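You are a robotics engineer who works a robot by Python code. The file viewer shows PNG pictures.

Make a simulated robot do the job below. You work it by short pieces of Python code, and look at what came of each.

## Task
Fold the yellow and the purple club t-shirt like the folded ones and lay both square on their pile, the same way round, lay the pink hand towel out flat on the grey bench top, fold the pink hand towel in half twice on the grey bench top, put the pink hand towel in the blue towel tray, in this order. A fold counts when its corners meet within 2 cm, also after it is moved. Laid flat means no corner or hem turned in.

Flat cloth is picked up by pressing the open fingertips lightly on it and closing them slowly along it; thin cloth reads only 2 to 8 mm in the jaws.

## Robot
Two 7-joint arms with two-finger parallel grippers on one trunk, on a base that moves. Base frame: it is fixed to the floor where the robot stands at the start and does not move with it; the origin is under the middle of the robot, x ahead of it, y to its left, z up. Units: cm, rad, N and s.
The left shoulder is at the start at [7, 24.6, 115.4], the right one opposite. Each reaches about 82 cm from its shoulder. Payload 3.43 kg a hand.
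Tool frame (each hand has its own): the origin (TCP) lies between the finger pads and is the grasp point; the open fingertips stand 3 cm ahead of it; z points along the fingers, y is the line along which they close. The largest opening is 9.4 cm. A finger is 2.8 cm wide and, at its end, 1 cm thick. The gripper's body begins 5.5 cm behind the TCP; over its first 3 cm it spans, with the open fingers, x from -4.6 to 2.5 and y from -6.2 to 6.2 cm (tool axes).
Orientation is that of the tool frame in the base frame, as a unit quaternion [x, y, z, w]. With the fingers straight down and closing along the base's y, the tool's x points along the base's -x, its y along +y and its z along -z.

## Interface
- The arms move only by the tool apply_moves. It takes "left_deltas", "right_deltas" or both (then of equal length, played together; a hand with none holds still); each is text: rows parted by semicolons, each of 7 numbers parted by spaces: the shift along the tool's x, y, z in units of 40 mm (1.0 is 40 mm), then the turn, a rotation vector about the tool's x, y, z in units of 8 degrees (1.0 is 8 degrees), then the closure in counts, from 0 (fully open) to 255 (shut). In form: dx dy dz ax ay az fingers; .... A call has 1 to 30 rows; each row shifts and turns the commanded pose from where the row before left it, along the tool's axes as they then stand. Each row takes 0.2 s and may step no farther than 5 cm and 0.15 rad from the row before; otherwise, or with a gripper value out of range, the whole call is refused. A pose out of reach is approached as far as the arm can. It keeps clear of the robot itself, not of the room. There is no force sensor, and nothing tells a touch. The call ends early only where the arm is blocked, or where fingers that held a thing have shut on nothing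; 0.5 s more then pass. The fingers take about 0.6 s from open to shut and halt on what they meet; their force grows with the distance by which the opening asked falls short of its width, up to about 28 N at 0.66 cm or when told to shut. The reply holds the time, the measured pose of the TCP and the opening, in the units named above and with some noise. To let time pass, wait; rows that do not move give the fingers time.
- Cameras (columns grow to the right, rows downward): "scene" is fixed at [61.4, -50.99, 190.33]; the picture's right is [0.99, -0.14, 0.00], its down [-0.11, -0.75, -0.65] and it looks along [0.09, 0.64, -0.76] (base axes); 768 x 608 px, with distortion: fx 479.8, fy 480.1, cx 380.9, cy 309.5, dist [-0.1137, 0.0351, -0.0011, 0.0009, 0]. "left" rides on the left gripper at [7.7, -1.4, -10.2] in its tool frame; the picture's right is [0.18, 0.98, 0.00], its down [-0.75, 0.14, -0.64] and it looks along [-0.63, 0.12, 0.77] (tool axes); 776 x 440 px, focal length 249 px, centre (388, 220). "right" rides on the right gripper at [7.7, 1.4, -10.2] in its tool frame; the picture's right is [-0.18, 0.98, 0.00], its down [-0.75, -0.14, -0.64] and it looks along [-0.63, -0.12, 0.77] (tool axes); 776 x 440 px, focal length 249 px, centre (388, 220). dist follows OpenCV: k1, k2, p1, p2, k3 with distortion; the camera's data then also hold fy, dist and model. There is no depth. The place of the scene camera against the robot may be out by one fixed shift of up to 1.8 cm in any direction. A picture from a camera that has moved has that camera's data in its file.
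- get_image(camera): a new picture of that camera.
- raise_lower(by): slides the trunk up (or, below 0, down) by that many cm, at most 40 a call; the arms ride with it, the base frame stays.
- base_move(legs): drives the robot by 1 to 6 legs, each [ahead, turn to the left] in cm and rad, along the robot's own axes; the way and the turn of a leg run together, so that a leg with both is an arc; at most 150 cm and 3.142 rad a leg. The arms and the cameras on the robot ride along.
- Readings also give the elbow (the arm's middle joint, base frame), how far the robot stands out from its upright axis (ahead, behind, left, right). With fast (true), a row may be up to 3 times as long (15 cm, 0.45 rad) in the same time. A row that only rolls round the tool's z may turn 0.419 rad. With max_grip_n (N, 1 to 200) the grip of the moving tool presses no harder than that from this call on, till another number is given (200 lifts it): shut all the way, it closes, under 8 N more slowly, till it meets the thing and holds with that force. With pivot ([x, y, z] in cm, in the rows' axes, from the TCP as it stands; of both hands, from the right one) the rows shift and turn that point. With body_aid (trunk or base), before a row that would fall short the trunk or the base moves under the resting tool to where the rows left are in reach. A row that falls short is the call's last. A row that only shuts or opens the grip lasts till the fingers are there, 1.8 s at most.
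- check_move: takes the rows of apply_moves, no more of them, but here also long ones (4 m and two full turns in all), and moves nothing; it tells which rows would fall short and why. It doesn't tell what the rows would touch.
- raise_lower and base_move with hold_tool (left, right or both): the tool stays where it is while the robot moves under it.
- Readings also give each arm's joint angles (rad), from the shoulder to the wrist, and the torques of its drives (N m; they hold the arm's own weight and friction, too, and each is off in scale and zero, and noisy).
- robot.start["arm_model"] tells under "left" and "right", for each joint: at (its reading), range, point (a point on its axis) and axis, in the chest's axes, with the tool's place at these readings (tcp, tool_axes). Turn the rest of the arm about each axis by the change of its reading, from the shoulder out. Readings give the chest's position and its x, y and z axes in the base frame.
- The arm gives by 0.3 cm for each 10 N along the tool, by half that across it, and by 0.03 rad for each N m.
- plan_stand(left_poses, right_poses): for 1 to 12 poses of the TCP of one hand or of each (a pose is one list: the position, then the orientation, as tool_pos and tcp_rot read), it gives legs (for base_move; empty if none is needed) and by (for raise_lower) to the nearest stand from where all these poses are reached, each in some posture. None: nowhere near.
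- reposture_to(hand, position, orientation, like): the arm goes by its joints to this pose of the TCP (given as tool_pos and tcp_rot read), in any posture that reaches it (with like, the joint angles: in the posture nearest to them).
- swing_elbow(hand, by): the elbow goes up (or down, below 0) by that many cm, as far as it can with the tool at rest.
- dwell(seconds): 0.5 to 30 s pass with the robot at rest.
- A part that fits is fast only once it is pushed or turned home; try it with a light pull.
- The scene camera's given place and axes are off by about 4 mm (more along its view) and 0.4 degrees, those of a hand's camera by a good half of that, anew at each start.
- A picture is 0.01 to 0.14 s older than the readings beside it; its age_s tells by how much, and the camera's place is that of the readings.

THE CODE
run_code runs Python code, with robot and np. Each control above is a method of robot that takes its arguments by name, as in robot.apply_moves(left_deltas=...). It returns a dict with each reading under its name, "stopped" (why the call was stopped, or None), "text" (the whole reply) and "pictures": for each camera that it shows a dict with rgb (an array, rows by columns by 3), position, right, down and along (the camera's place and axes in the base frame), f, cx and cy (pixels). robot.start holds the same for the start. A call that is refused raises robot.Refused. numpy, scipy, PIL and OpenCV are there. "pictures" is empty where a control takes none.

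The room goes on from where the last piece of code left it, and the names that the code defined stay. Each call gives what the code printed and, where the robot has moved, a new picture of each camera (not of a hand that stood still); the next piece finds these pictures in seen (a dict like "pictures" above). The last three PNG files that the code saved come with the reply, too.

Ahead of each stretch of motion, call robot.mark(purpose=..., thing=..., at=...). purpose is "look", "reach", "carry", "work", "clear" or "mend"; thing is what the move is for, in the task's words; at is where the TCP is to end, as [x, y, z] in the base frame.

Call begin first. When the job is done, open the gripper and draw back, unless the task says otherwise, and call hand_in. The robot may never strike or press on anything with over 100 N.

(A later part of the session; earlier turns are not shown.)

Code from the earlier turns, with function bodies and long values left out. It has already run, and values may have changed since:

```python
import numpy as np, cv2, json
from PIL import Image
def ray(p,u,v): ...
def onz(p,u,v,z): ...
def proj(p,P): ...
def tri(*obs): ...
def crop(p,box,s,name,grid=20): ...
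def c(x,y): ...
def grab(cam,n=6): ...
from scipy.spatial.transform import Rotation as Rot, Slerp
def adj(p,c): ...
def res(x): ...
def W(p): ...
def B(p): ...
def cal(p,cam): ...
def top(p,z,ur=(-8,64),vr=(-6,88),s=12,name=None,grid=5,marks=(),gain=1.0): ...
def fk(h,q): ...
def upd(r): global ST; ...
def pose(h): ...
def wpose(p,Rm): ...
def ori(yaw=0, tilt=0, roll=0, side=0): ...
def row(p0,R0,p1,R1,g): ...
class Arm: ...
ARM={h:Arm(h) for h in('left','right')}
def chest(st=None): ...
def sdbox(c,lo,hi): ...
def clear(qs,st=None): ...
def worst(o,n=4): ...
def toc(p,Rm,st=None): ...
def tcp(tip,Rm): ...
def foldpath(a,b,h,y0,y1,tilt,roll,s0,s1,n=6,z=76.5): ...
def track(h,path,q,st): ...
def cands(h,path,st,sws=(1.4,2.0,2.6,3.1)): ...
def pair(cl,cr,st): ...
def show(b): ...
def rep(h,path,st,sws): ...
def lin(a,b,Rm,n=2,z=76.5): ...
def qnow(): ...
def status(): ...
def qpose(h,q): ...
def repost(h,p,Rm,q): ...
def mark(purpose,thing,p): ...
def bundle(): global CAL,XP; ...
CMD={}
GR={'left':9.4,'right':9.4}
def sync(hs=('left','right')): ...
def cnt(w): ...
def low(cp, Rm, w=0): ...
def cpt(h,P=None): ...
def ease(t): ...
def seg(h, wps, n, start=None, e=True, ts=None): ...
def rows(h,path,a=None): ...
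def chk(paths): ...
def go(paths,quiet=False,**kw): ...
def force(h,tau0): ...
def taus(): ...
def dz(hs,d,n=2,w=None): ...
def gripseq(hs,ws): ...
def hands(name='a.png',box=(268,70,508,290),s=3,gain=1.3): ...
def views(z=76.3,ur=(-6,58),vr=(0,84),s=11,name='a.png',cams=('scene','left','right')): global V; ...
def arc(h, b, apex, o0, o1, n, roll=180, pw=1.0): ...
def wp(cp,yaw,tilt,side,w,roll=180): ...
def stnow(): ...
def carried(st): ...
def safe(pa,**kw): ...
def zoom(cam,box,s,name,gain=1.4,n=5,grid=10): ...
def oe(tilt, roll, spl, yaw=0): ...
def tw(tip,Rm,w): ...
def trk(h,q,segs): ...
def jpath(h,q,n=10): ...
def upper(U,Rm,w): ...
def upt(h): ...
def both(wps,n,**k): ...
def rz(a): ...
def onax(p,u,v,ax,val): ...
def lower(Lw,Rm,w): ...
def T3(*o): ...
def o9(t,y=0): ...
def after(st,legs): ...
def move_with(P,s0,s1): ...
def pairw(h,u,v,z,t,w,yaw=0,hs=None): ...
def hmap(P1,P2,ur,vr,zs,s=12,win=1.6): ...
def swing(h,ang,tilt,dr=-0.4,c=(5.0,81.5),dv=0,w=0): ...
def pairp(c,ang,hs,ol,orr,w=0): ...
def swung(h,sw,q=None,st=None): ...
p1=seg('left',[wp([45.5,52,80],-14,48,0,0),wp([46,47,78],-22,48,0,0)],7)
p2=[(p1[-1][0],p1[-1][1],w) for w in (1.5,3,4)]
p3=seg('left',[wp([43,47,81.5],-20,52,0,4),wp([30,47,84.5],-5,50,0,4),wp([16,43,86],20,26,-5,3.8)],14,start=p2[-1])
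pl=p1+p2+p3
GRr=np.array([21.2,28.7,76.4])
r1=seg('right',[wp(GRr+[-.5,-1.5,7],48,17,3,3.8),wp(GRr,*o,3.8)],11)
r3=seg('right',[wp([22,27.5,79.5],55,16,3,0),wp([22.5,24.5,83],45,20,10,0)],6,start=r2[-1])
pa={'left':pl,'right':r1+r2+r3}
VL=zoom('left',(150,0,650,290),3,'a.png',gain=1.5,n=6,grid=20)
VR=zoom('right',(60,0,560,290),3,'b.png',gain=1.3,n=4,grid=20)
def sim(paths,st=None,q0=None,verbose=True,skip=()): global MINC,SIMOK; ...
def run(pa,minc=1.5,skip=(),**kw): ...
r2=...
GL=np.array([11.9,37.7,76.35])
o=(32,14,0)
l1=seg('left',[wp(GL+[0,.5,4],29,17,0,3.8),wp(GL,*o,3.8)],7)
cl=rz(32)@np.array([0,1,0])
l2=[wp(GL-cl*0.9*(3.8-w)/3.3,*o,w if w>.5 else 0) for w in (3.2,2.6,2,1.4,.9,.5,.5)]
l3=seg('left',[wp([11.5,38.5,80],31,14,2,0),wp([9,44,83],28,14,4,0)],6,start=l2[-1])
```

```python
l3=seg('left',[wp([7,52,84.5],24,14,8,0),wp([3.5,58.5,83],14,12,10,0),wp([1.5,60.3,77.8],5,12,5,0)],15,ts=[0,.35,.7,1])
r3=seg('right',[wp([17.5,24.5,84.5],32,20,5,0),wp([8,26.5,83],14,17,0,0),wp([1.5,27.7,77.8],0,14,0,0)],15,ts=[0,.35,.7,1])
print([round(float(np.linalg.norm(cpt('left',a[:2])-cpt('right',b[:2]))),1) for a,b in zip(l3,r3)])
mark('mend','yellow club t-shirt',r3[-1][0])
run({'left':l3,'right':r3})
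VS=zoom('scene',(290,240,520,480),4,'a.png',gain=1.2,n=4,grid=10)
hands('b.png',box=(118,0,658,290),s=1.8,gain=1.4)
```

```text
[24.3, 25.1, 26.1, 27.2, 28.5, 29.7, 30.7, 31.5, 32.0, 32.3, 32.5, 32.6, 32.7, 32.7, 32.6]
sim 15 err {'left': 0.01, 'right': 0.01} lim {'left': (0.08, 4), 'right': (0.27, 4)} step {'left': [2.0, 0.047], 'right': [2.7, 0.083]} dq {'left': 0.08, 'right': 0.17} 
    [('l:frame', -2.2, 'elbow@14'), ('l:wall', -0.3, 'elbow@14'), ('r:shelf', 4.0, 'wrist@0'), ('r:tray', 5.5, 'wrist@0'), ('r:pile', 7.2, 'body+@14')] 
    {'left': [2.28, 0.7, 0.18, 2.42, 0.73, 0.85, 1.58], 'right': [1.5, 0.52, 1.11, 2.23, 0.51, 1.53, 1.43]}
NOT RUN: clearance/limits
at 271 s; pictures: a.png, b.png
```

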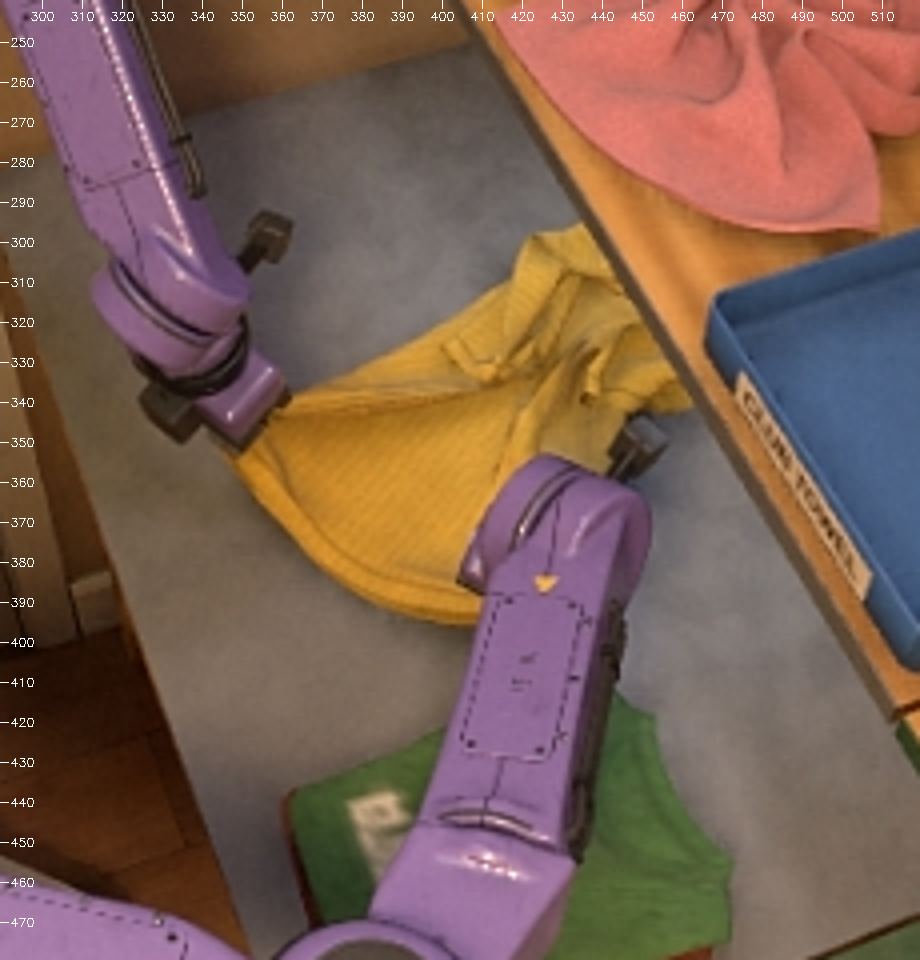

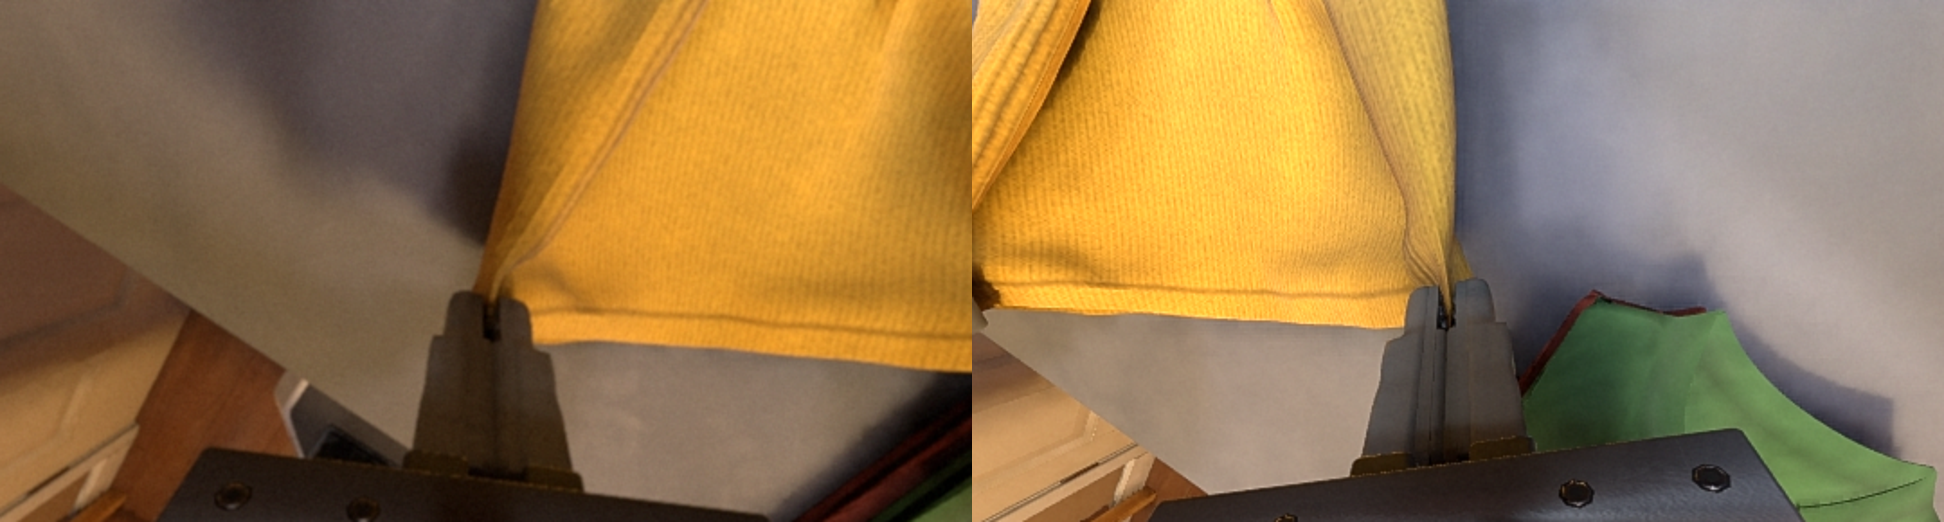

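```python
l3=seg('left',[wp([7,52,84.5],20,10,16,0),wp([3.5,58.5,83],8,4,25,0),wp([1.5,60.3,78.2],0,3,27,0)],15,ts=[0,.35,.7,1])
r=run({'left':l3,'right':r3},minc=3)
if r:
  VS=zoom('scene',(290,240,520,480),4,'a.png',gain=1.2,n=4,grid=10)
  hands('b.png',box=(118,0,658,290),s=1.8,gain=1.4)
```

```text
sim 15 err {'left': 0, 'right': 0.01} lim {'left': (0.26, 4), 'right': (0.27, 4)} step {'left': [2.0, 0.064], 'right': [2.7, 0.083]} dq {'left': 0.07, 'right': 0.17} 
    [('r:shelf', 4.0, 'wrist@0'), ('r:tray', 5.5, 'wrist@0'), ('l:frame', 6.3, 'elbow@8'), ('r:pile', 7.2, 'body+@14'), ('l:bench', 7.4, 'body+@14')] 
    {'left': [2.13, 0.31, 0.39, 2.25, 1.13, 1.13, 1.35], 'right': [1.5, 0.52, 1.11, 2.23, 0.51, 1.53, 1.43]}
err {'left': ([-0.0, -0.1, 0.01], 0.011), 'right': ([0.0, 0.18, 0.1], 0.012)}
t 274.4 stopped None chest [-31.7  33.3 115. ] 0.5
  left tip [ 2.89 60.14 78.26] z [ 0.05  0.44 -0.89] grip 0.39 q [2.14 0.31 0.38 2.25 1.13 1.12 1.35] sw 2.65 elb [  0.  66. 128.]
  right tip [ 2.87 27.91 78.24] z [ 0.24  0.01 -0.97] grip 0.41 q [1.49 0.53 1.12 2.24 0.49 1.53 1.42] sw 1.86 elb [  2.  -3. 112.]
   [('r:pile', 7.2, 'body+'), ('l:bench', 7.5, 'body+'), ('l:frame', 8.4, 'elbow'), ('r:bench', 9.4, 'body+'), ('l:wall', 10.2, 'elbow')]
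at 274 s; pictures: scene, right, left, a.png, b.png
```

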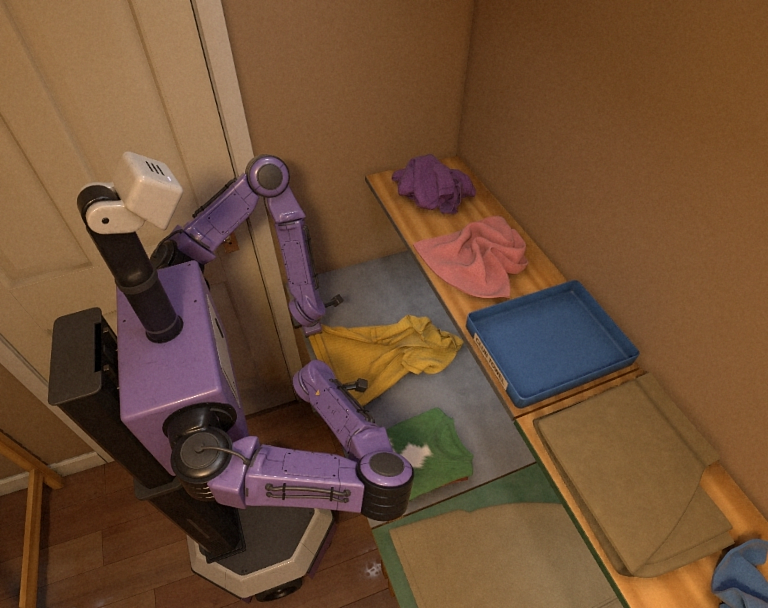

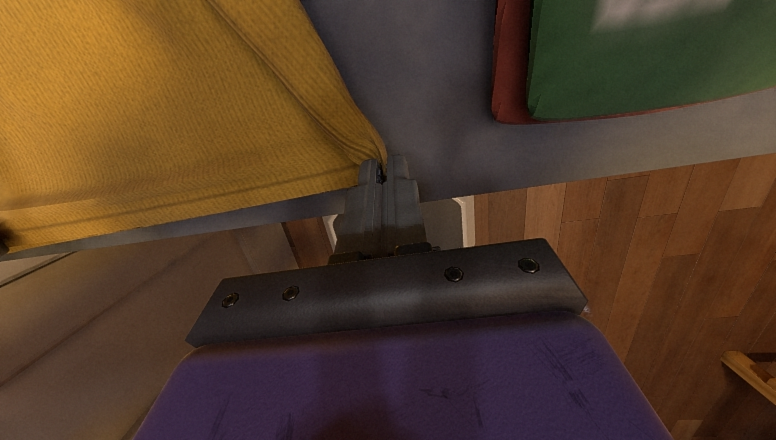

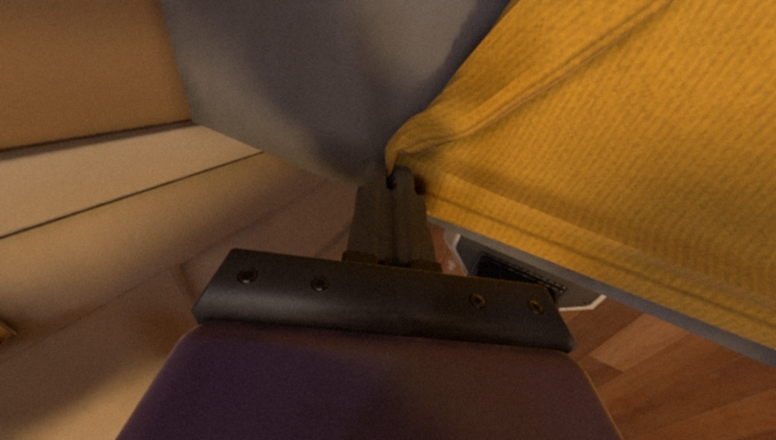

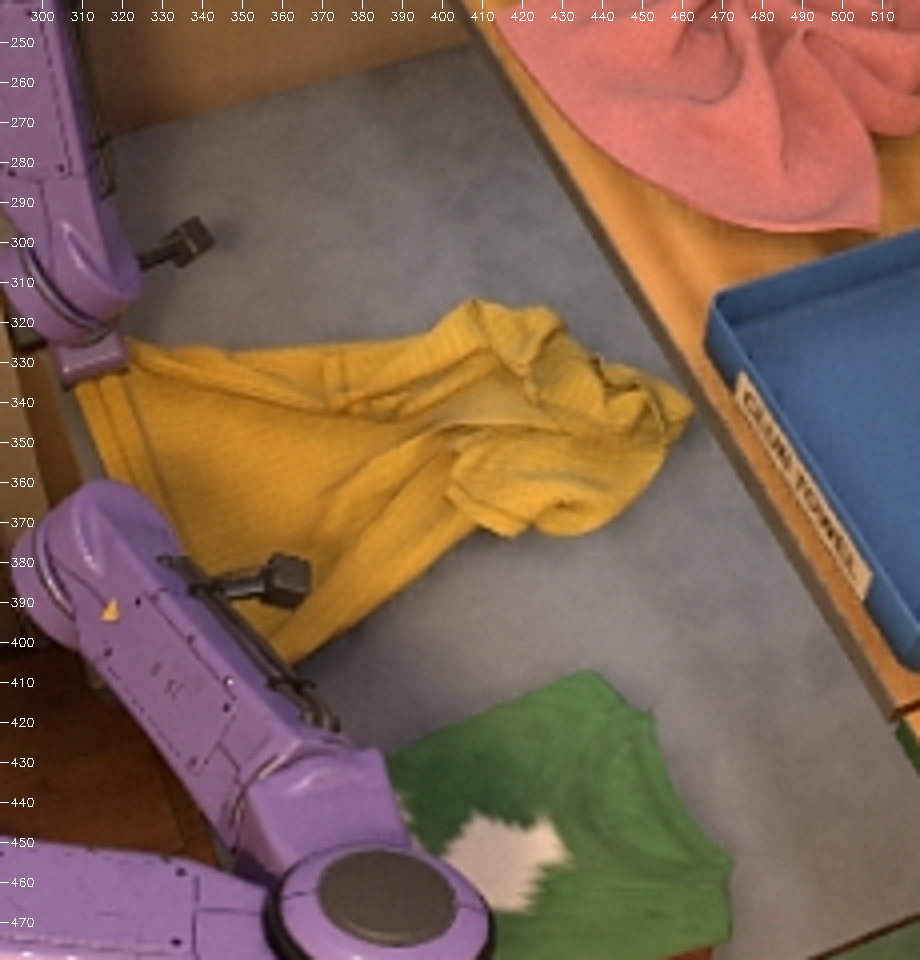

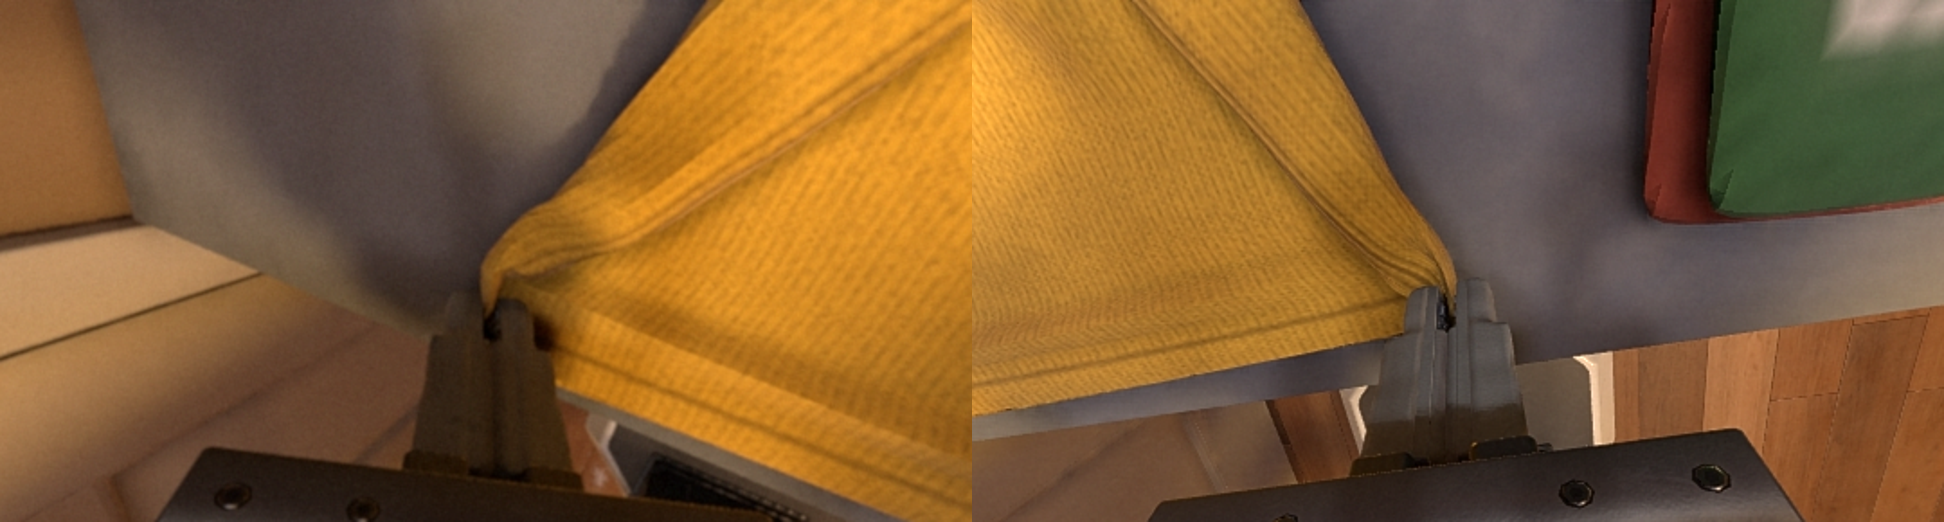

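```python
a=top(VS,78,(0,50),(18,70),18,'c.png',gain=1.25)
l1=[wp([1.5,60.4,78.1],0,3,27,1.6),wp([1.5,61,78.0],0,3,27,2.4)]+seg('left',[wp([1.6,64,78.0],0,3,27,2.4),wp([6,63,83],0,12,24,3),wp([17,54,86],-5,32,5,3.8)],15,start=wp([1.5,61,78.0],0,3,27,2.4),ts=[0,.25,.55,1])
r1=[wp([1.5,27.6,77.6],0,14,0,1.6),wp([1.5,27.1,77.4],0,14,0,2.4)]+seg('right',[wp([1.6,24.6,77.4],0,14,0,2.4),wp([6,25,83],0,20,0,3),wp([21,35,86],5,35,0,3.8)],15,start=wp([1.5,27.1,77.4],0,14,0,2.4),ts=[0,.25,.55,1])
mark('mend','yellow club t-shirt',r1[-1][0])
r=run({'left':l1,'right':r1},minc=2)
if r:
  VL=zoom('left',(200,0,640,280),3.5,'a.png',gain=1.6,n=6,grid=20)
  VR=zoom('right',(140,0,580,280),3.5,'b.png',gain=1.3,n=4,grid=20)
```

```text
sim 17 err {'left': 0.01, 'right': 0.01} lim {'left': (0.18, 4), 'right': (0.2, 4)} step {'left': [2.5, 0.094], 'right': [3.1, 0.052]} dq {'left': 0.07, 'right': 0.09} 
    [('l:frame', 1.5, 'elbow@16'), ('l:wall', 3.4, 'elbow@16'), ('r:pile', 6.2, 'body+@5'), ('arms', 7.1, 'body+/body-@16'), ('l:bench', 7.2, 'body+@5')] 
    {'left': [2.33, 0.57, 0.42, 2.23, 0.7, 0.82, 1.53], 'right': [1.62, 0.31, 1.23, 1.8, 0.49, 1.43, 1.21]}
NOT RUN: clearance/limits
at 274 s; pictures: c.png
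```

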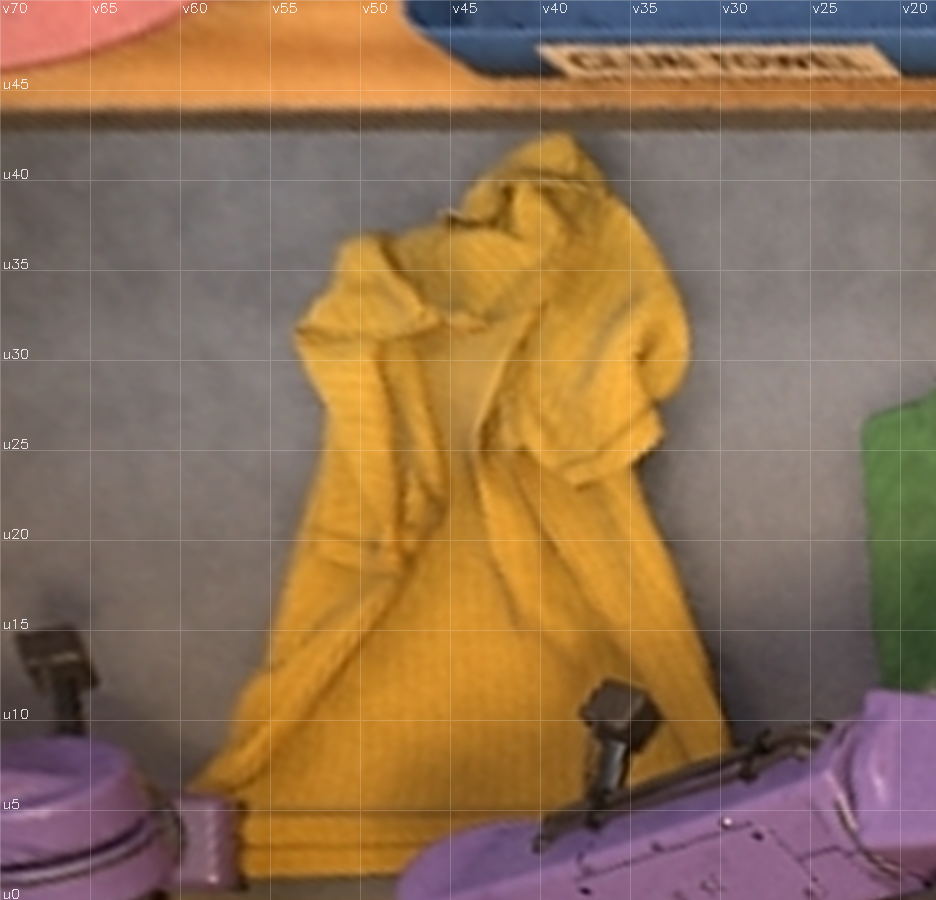

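```python
l1=[wp([1.5,60.4,78.1],0,3,27,1.6),wp([1.5,61,78.0],0,3,27,2.4)]+seg('left',[wp([1.6,64,78.0],0,3,27,2.4),wp([6,62.5,83],0,8,24,3),wp([17,51.5,86],0,22,3,3.8)],15,start=wp([1.5,61,78.0],0,3,27,2.4),ts=[0,.25,.55,1])
r1=r1[:2]+seg('right',[wp([1.6,24.6,77.4],0,14,0,2.4),wp([6,25,83],0,20,0,3),wp([21,34,86],5,35,3,3.8)],15,start=wp([1.5,27.1,77.4],0,14,0,2.4),ts=[0,.25,.55,1])
r=run({'left':l1,'right':r1},minc=2)
if r:
  VL=zoom('left',(200,0,640,280),3.5,'a.png',gain=1.6,n=6,grid=20)
  VR=zoom('right',(140,0,580,280),3.5,'b.png',gain=1.3,n=4,grid=20)
```

```text
sim 17 err {'left': 0.01, 'right': 0.01} lim {'left': (0.22, 4), 'right': (0.2, 4)} step {'left': [2.5, 0.082], 'right': [3.0, 0.052]} dq {'left': 0.07, 'right': 0.09} 
    [('l:frame', 2.9, 'elbow@13'), ('l:wall', 4.8, 'elbow@13'), ('arms', 5.5, 'body+/body-@16'), ('r:pile', 6.2, 'body+@5'), ('l:bench', 7.2, 'body+@4')] 
    {'left': [2.28, 0.5, 0.54, 2.09, 1.15, 0.84, 1.28], 'right': [1.61, 0.39, 1.25, 1.84, 0.48, 1.38, 1.24]}
err {'left': ([-0.05, 0.08, 0.01], 0.005), 'right': ([-0.0, -0.06, 0.03], 0.001)}
t 278.5 stopped None chest [-31.7  33.3 115.1] 0.5
  left tip [18.24 51.54 86.53] z [ 0.37  0.05 -0.93] grip 3.79 q [2.27 0.51 0.54 2.09 1.14 0.84 1.28] sw 2.46 elb [ -3.  71. 130.]
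  right tip [22.14 34.   86.84] z [ 0.57  0.09 -0.82] grip 3.71 q [1.6  0.39 1.26 1.84 0.47 1.39 1.23] sw 1.92 elb [  3.   1. 115.]
   [('l:frame', 3.4, 'elbow'), ('l:wall', 5.3, 'elbow'), ('arms', 5.7, 'body+/body-'), ('r:shelf', 7.4, 'cam'), ('l:shelf', 8.1, 'cam')]
at 278 s; pictures: scene, right, left, a.png, b.png
```

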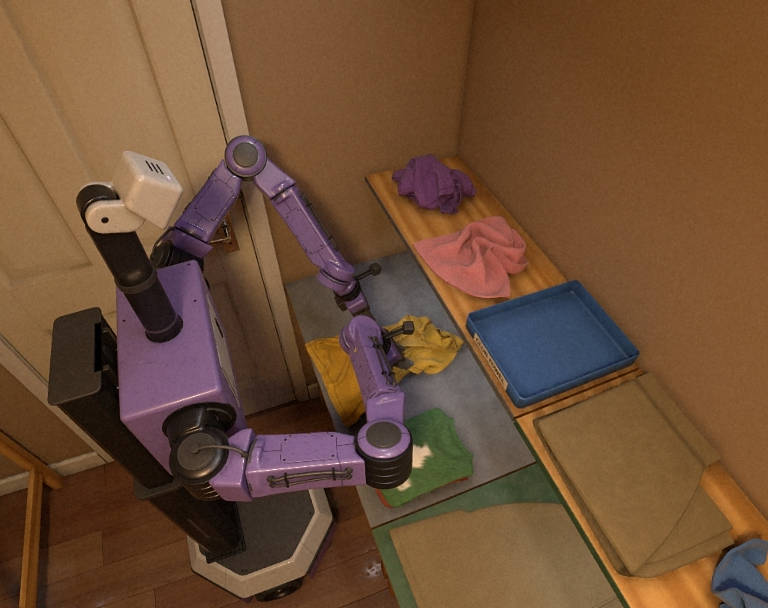

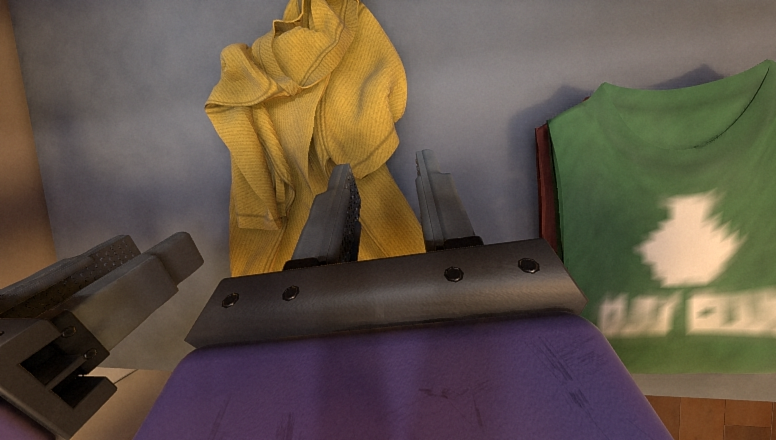

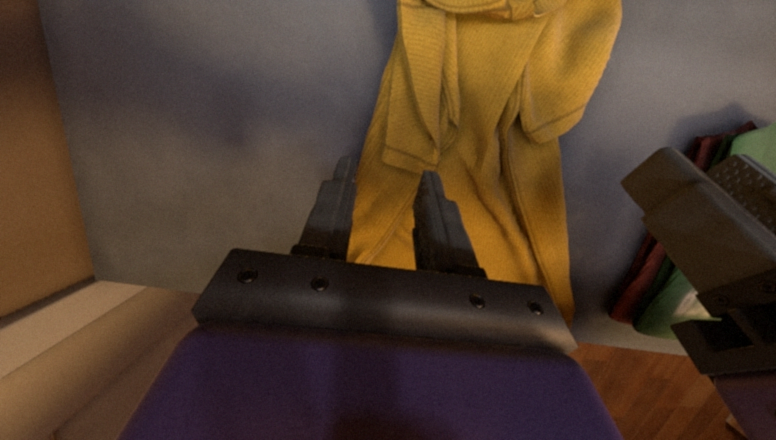

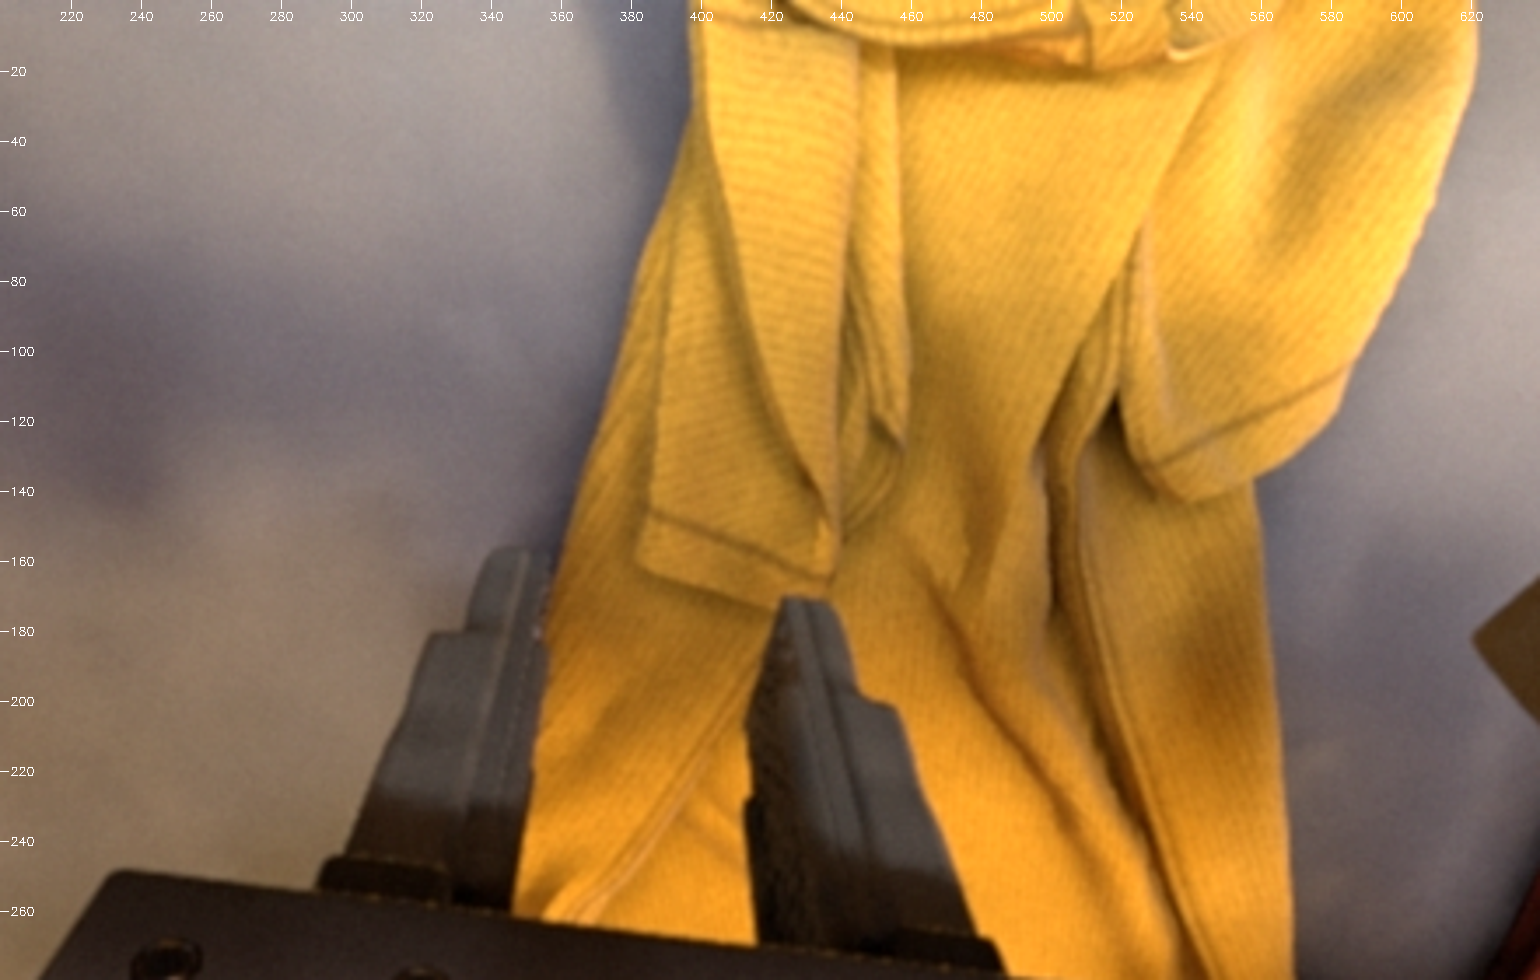

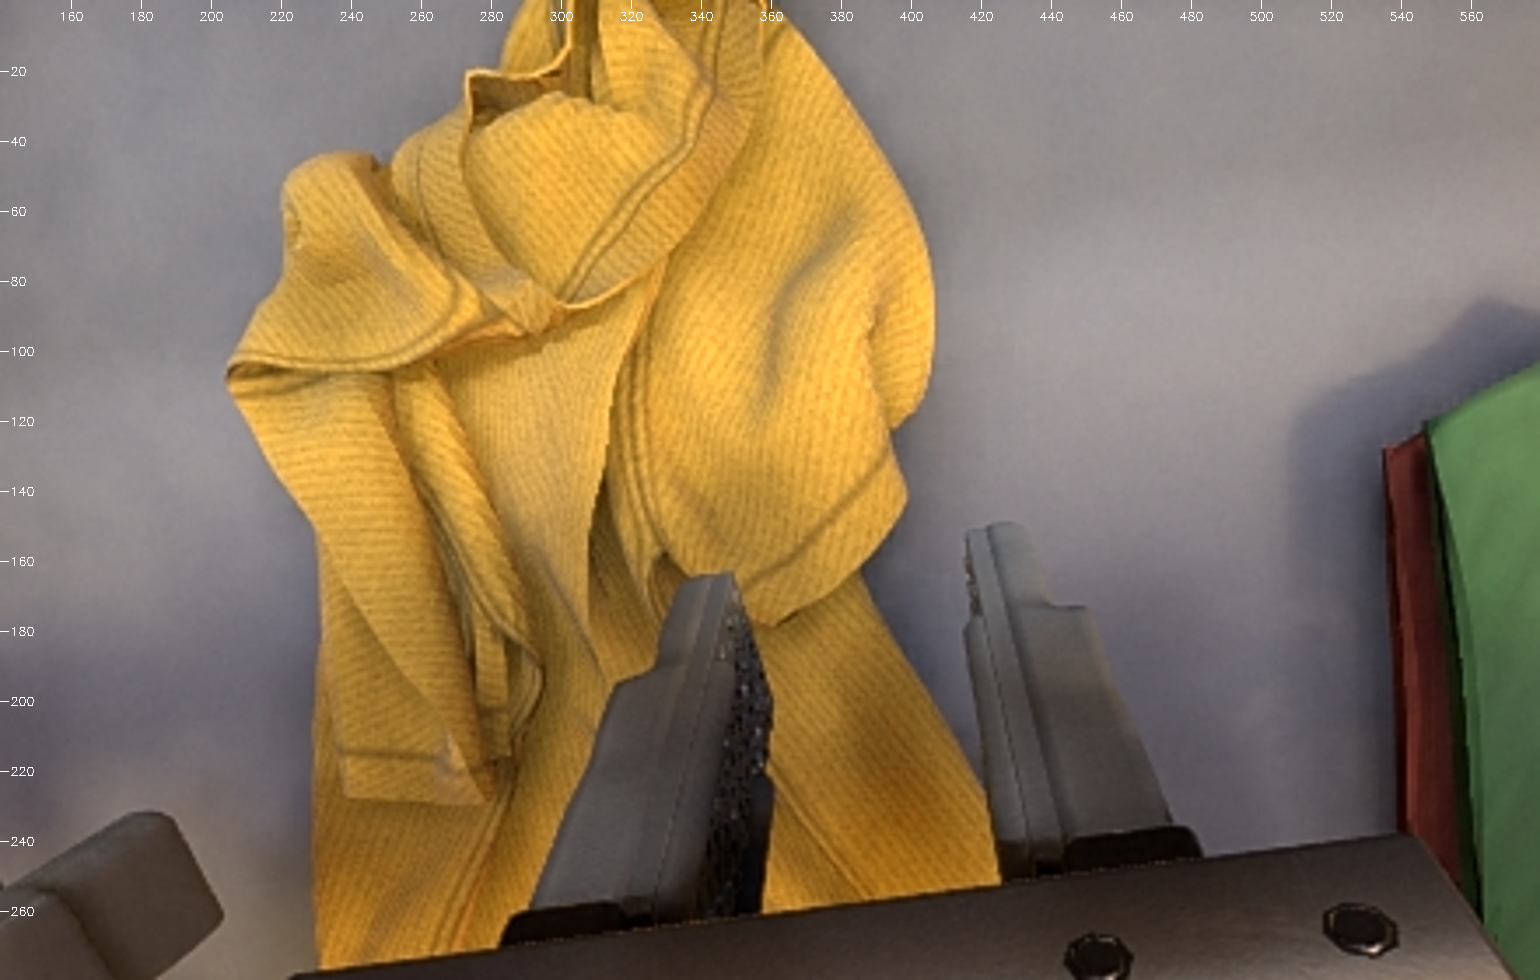

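```python
for nme,a,b in [('L outer corner',(382,163),(238,228)),('L stitch outer',(386,146),(236,214)),('L ridge stitch',(433,163),(270,219)),('L inner fold',(458,127),(294,190)),('R ridge',(540,143),(359,179)),('R outer corner',(583,115),(399,140)),('R stitch outer',(584,104),(394,127)),('L shoulder',(398,3),(205,107))]:
    print(nme,T3((VL,*a),(VR,*b)))
Z,C=hmap(VL,VR,(14,32),(28,56),np.arange(76,83,.1))
print('v ',list(range(54,30,-2)))
for u in range(30,15,-2): print(u,[('%.1f'%Z[int((32-u)*12),int((56-v)*12)] if C[int((32-u)*12),int((56-v)*12)]>.5 else '  - ') for v in range(54,30,-2)])
a=top(VL,78,(12,34),(28,58),26,grid=2,gain=1.7); b=top(VR,78,(12,34),(28,58),26,grid=2,gain=1.3)
Image.fromarray(np.hstack([a,b])).save('a.png')
```

```text
L outer corner (array([18.7, 51.8, 77.9]), [0.13, 0.13])
L stitch outer (array([20.2, 51.7, 78. ]), [0.11, 0.11])
L ridge stitch (array([19.5, 47.3, 78.8]), [0.12, 0.12])
L inner fold (array([22.7, 45.3, 77. ]), [0.23, 0.23])
R ridge (array([22.8, 37.8, 78.2]), [0.1, 0.1])
R outer corner (array([26.2, 33.8, 76.8]), [0.27, 0.27])
R stitch outer (array([27.3, 34.1, 77. ]), [0.45, 0.45])
L shoulder (array([30.8, 52.5, 79.1]), [0.36, 0.36])
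v  [54, 52, 50, 48, 46, 44, 42, 40, 38, 36, 34, 32]
30 ['  - ', '79.0', '  - ', '  - ', '76.9', '78.5', '78.7', '  - ', '77.4', '78.1', '76.1', '76.1']
28 ['78.6', '78.8', '78.7', '77.6', '77.0', '  - ', '78.9', '81.5', '77.7', '77.9', '  - ', '76.9']
26 ['76.3', '76.3', '  - ', '77.7', '77.2', '  - ', '79.0', '78.2', '77.9', '77.7', '77.0', '77.0']
24 ['76.4', '  - ', '78.4', '77.8', '77.3', '  - ', '  - ', '  - ', '  - ', '77.7', '77.4', '  - ']
22 ['76.6', '  - ', '78.5', '78.8', '  - ', '  - ', '  - ', '  - ', '  - ', '76.6', '76.5', '  - ']
20 ['76.7', '  - ', '76.6', '  - ', '  - ', '  - ', '  - ', '  - ', '  - ', '76.7', '76.5', '76.5']
18 ['76.8', '  - ', '76.4', '  - ', '  - ', '  - ', '  - ', '  - ', '  - ', '77.0', '76.7', '76.7']
16 ['77.2', '77.2', '77.5', '  - ', '  - ', '  - ', '  - ', '  - ', '  - ', '  - ', '  - ', '77.3']
at 278 s; pictures: a.png
```

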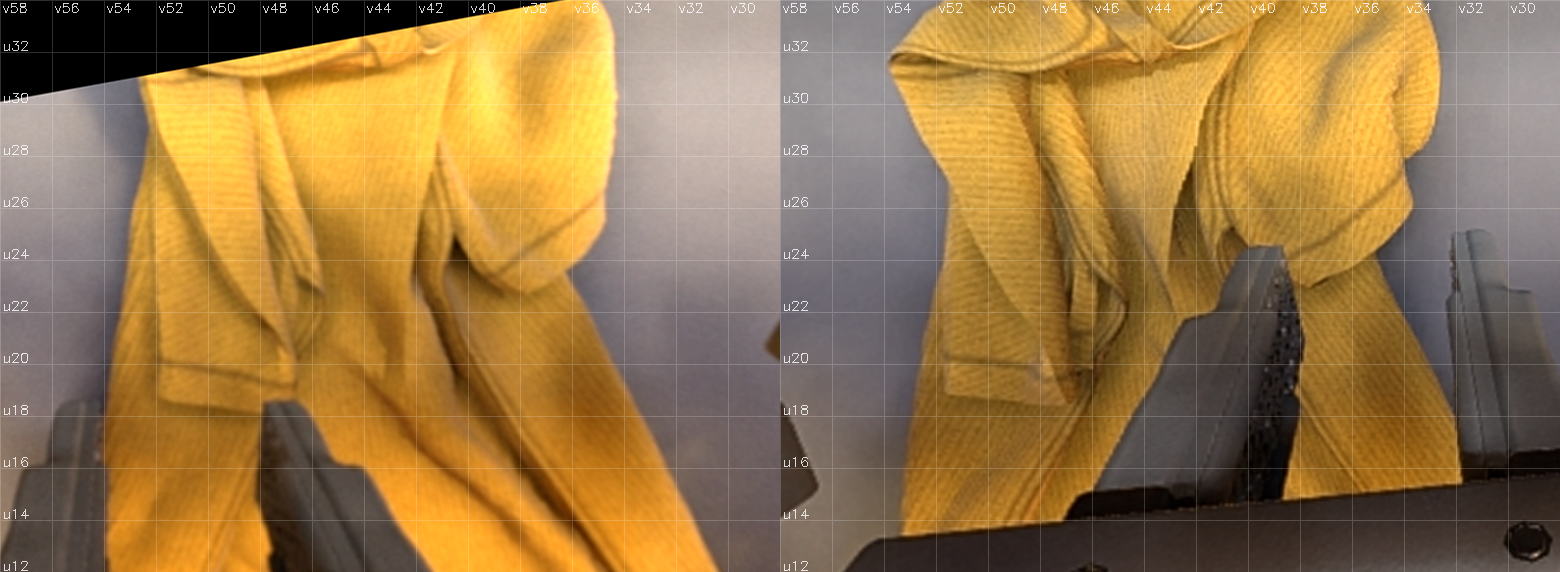

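```python
def closing(G,o,w0,shift=0.0,ws=None,roll=180):
    cl=ori(o[0],o[1],roll,o[2])[:,1]; cl=cl*np.sign(cl@(rz(o[0])@[0,1,0]) or 1)
    ws=ws or list(np.arange(w0-.7,.6,-.7))+[.5,.5]
    return [wp(np.array(G)+cl*shift*(w0-w)/(w0-.5),*o,w if w>.5 else 0,roll=roll) for w in ws]
hold=lambda P,n:[P]*n
cur=lambda h:(*CMD[h],GR[h])
GL=np.array([18.7,48.2,77.55]); oL=(0,18,0)
l1=seg('left',[wp(GL+[0,.3,3.5],0,19,0,4),wp(GL,*oL,4)],6)+closing(GL,oL,4,-.5)
l2=seg('left',[wp([19.5,48.5,81],0,19,0,0),wp([25,55,84.5],5,30,8,0)],7,start=l1[-1])
GRr=np.array([23.0,38.3,77.35]); oR=(15,25,0)
r1=seg('right',[wp(GRr+[0,-.6,3.5],14,27,0,4),wp(GRr,*oR,4)],7)
r2=closing(GRr,oR,4,.5); r2+=seg('right',[wp([24,38,81],14,27,0,0),wp([28,33,84],8,38,0,0)],6,start=r2[-1])
pa={'left':l1+l2+hold(l2[-1],len(r2)+2),'right':hold(cur('right'),len(l1)+2)+r1+r2}
print(len(pa['left']),len(pa['right']))
mark('mend','yellow club t-shirt',r2[-1][0])
r=run(pa,minc=2)
if r:
  VL=zoom('left',(200,0,700,280),3,'a.png',gain=1.6,n=6,grid=20)
  VR=zoom('right',(80,0,580,280),3,'b.png',gain=1.3,n=4,grid=20)
```

```text
33 33
sim 33 err {'left': 0, 'right': 0} lim {'left': (0.46, 4), 'right': (0.55, 2)} step {'left': [2.1, 0.062], 'right': [2.2, 0.068]} dq {'left': 0.07, 'right': 0.08} 
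    [('arms', 3.1, 'body+/body-@15'), ('l:frame', 4.0, 'elbow@0'), ('l:shelf', 5.3, 'cam@18'), ('r:shelf', 5.5, 'cam@32'), ('l:wall', 5.9, 'elbow@0')] 
    {'left': [2.16, 0.41, 0.5, 1.85, 1.02, 0.84, 1.37], 'right': [1.54, 0.34, 1.25, 1.6, 0.49, 1.23, 1.1]}
err {'left': ([-0.06, 0.05, -0.03], 0.001), 'right': ([0.0, -0.02, 0.05], 0.003)}
t 286.3 stopped None chest [-31.7  33.3 115.1] 0.5
  left tip [26.16 55.06 85.17] z [ 0.49  0.16 -0.86] grip 0.29 q [2.16 0.41 0.5  1.86 1.01 0.84 1.38] sw 2.53 elb [ -1.  68. 128.]
  right tip [29.09 33.13 84.91] z [ 0.61  0.08 -0.79] grip 0.03 q [1.55 0.34 1.24 1.6  0.49 1.23 1.11] sw 1.92 elb [  4.   2. 113.]
   [('l:shelf', 5.3, 'cam'), ('r:shelf', 5.4, 'cam'), ('l:frame', 5.8, 'elbow'), ('l:wall', 7.7, 'elbow'), ('arms', 8.7, 'body+/body-')]
at 286 s; pictures: scene, right, left, a.png, b.png
```

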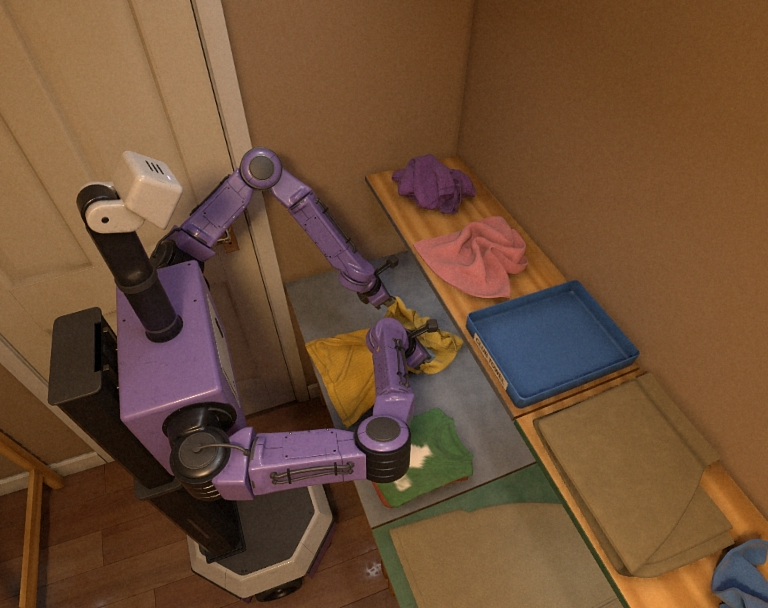

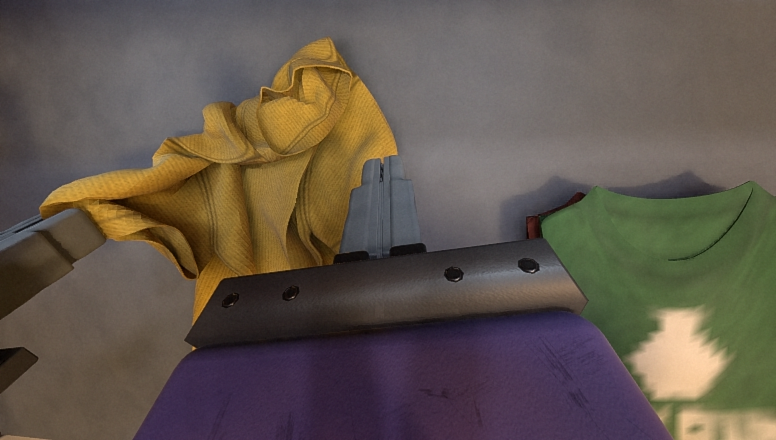

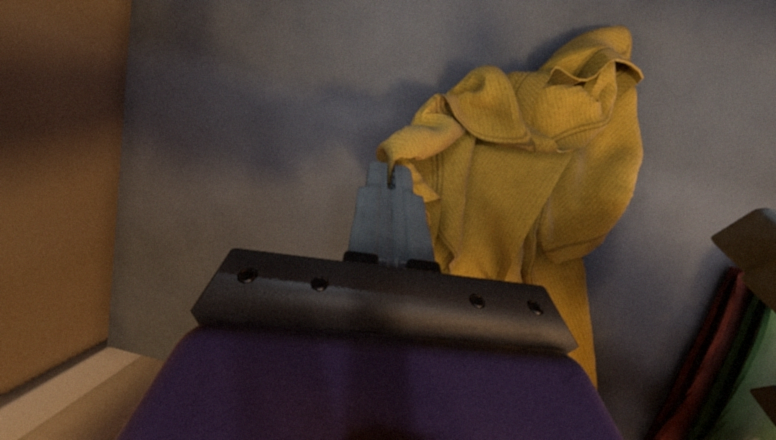

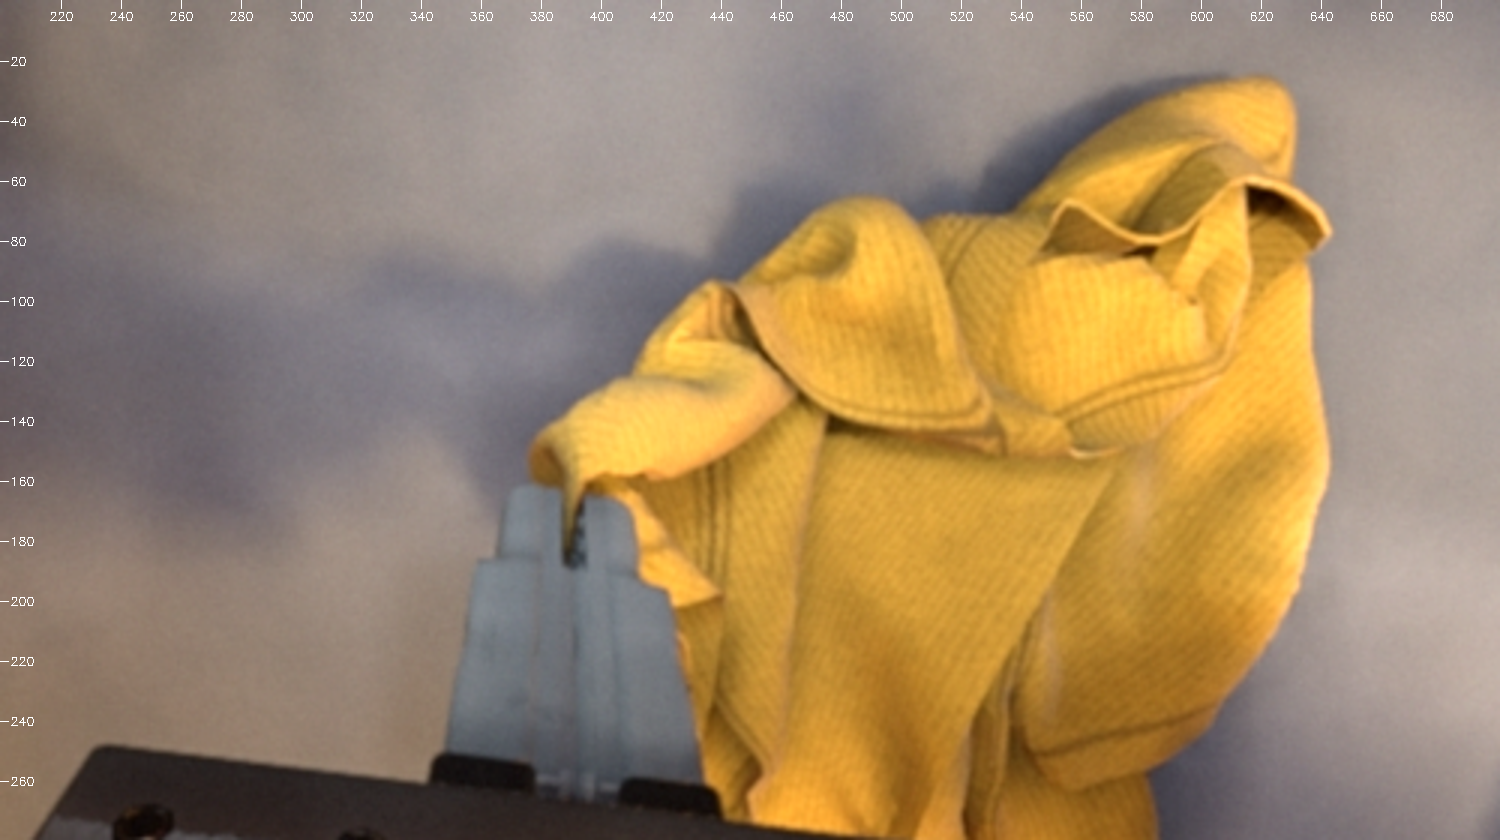

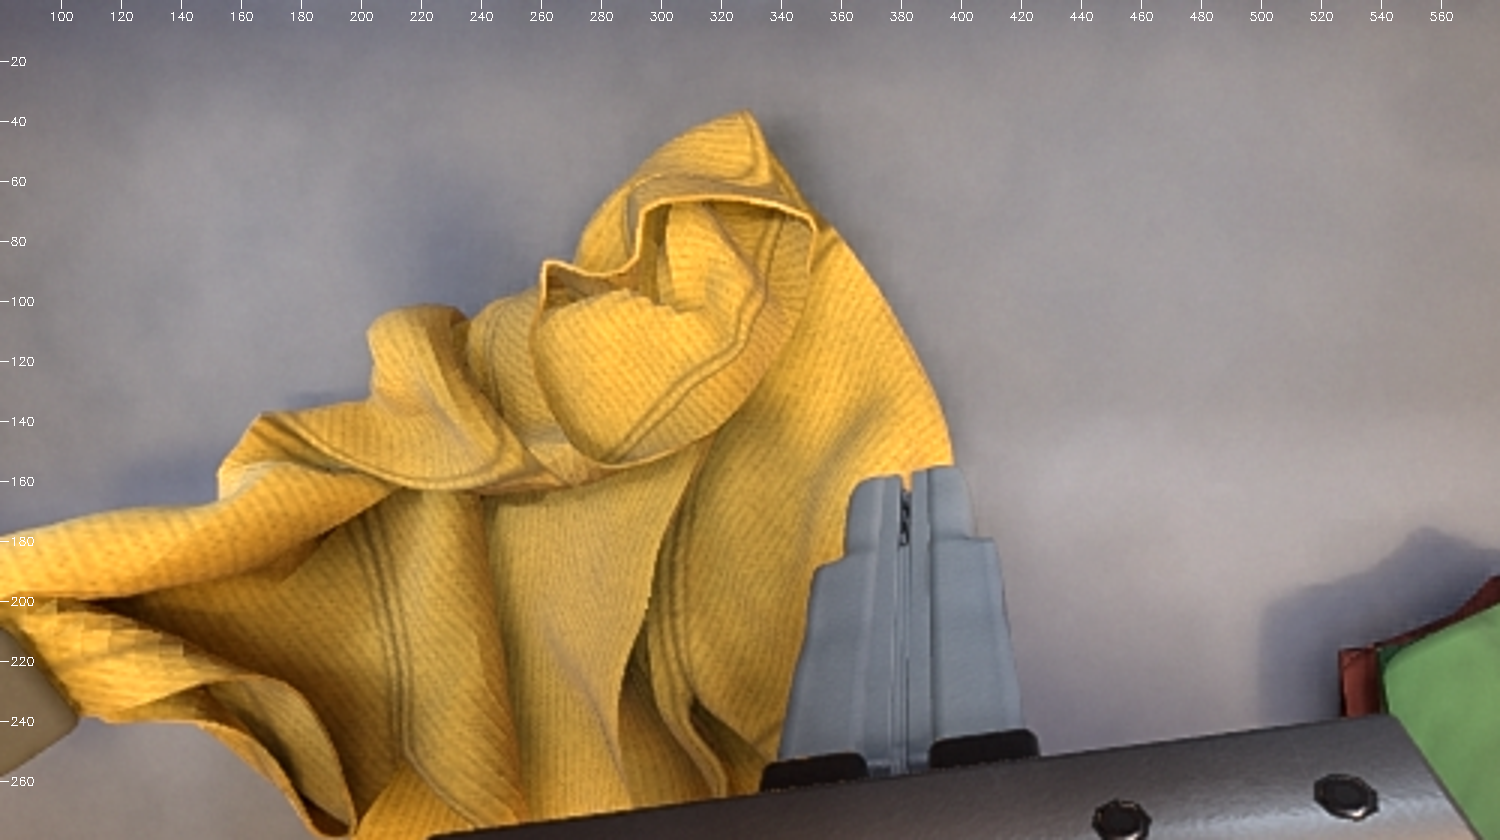

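```python
VL=cal(grab('left',6),'left')
print([B(onz(VL,*x,z)).round(1).tolist() for x,z in [((560,262),78),((538,238),77.3),((604,238),77)]])
GRr=np.array([23.3,38.7,76.9]); oR=(15,16,0)
r1=seg('right',[wp(GRr+[.5,-.8,3.8],14,22,0,4.6),wp(GRr,*oR,4.6)],8)
r2=closing(GRr,oR,4.6,.3); r2+=seg('right',[wp([24,38.3,80.5],14,20,0,0),wp([26,35.5,83],10,30,0,0)],5,start=r2[-1])
r=run({'right':r1+r2},minc=2)
if r:
  VL=zoom('left',(300,0,776,280),3,'a.png',gain=1.6,n=6,grid=20)
```

```text
[[22.8, 38.1, 78.0], [24.4, 40.3, 77.3], [25.9, 34.3, 77.0]]
sim 20 err {'right': 0} lim {'right': (0.47, 2)} step {'right': [2.0, 0.078]} dq {'right': 0.09} 
    [('arms', 3.7, 'body+/body-@16'), ('l:shelf', 5.3, 'cam@0'), ('r:shelf', 5.6, 'cam@0'), ('l:frame', 5.8, 'elbow@0'), ('l:wall', 7.7, 'elbow@0')] 
    {'right': [1.54, 0.26, 1.26, 1.51, 0.68, 1.25, 0.97]}
err {'right': ([-0.02, -0.07, 0.09], 0.004)}
t 293.0 stopped None chest [-31.7  33.3 115.1] 0.5
  left tip [26.17 55.06 85.17] z [ 0.49  0.16 -0.86] grip 0.29 q [2.16 0.41 0.5  1.86 1.01 0.84 1.38] sw 2.53 elb [ -1.  68. 128.]
  right tip [27.17 35.65 83.79] z [ 0.49  0.09 -0.87] grip 0.31 q [1.54 0.26 1.26 1.52 0.68 1.24 0.98] sw 1.92 elb [  4.   4. 113.]
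   [('l:shelf', 5.3, 'cam'), ('l:frame', 5.9, 'elbow'), ('arms', 6.4, 'body+/body-'), ('r:shelf', 6.4, 'cam'), ('l:wall', 7.7, 'elbow')]
at 293 s; pictures: scene, right, a.png
```

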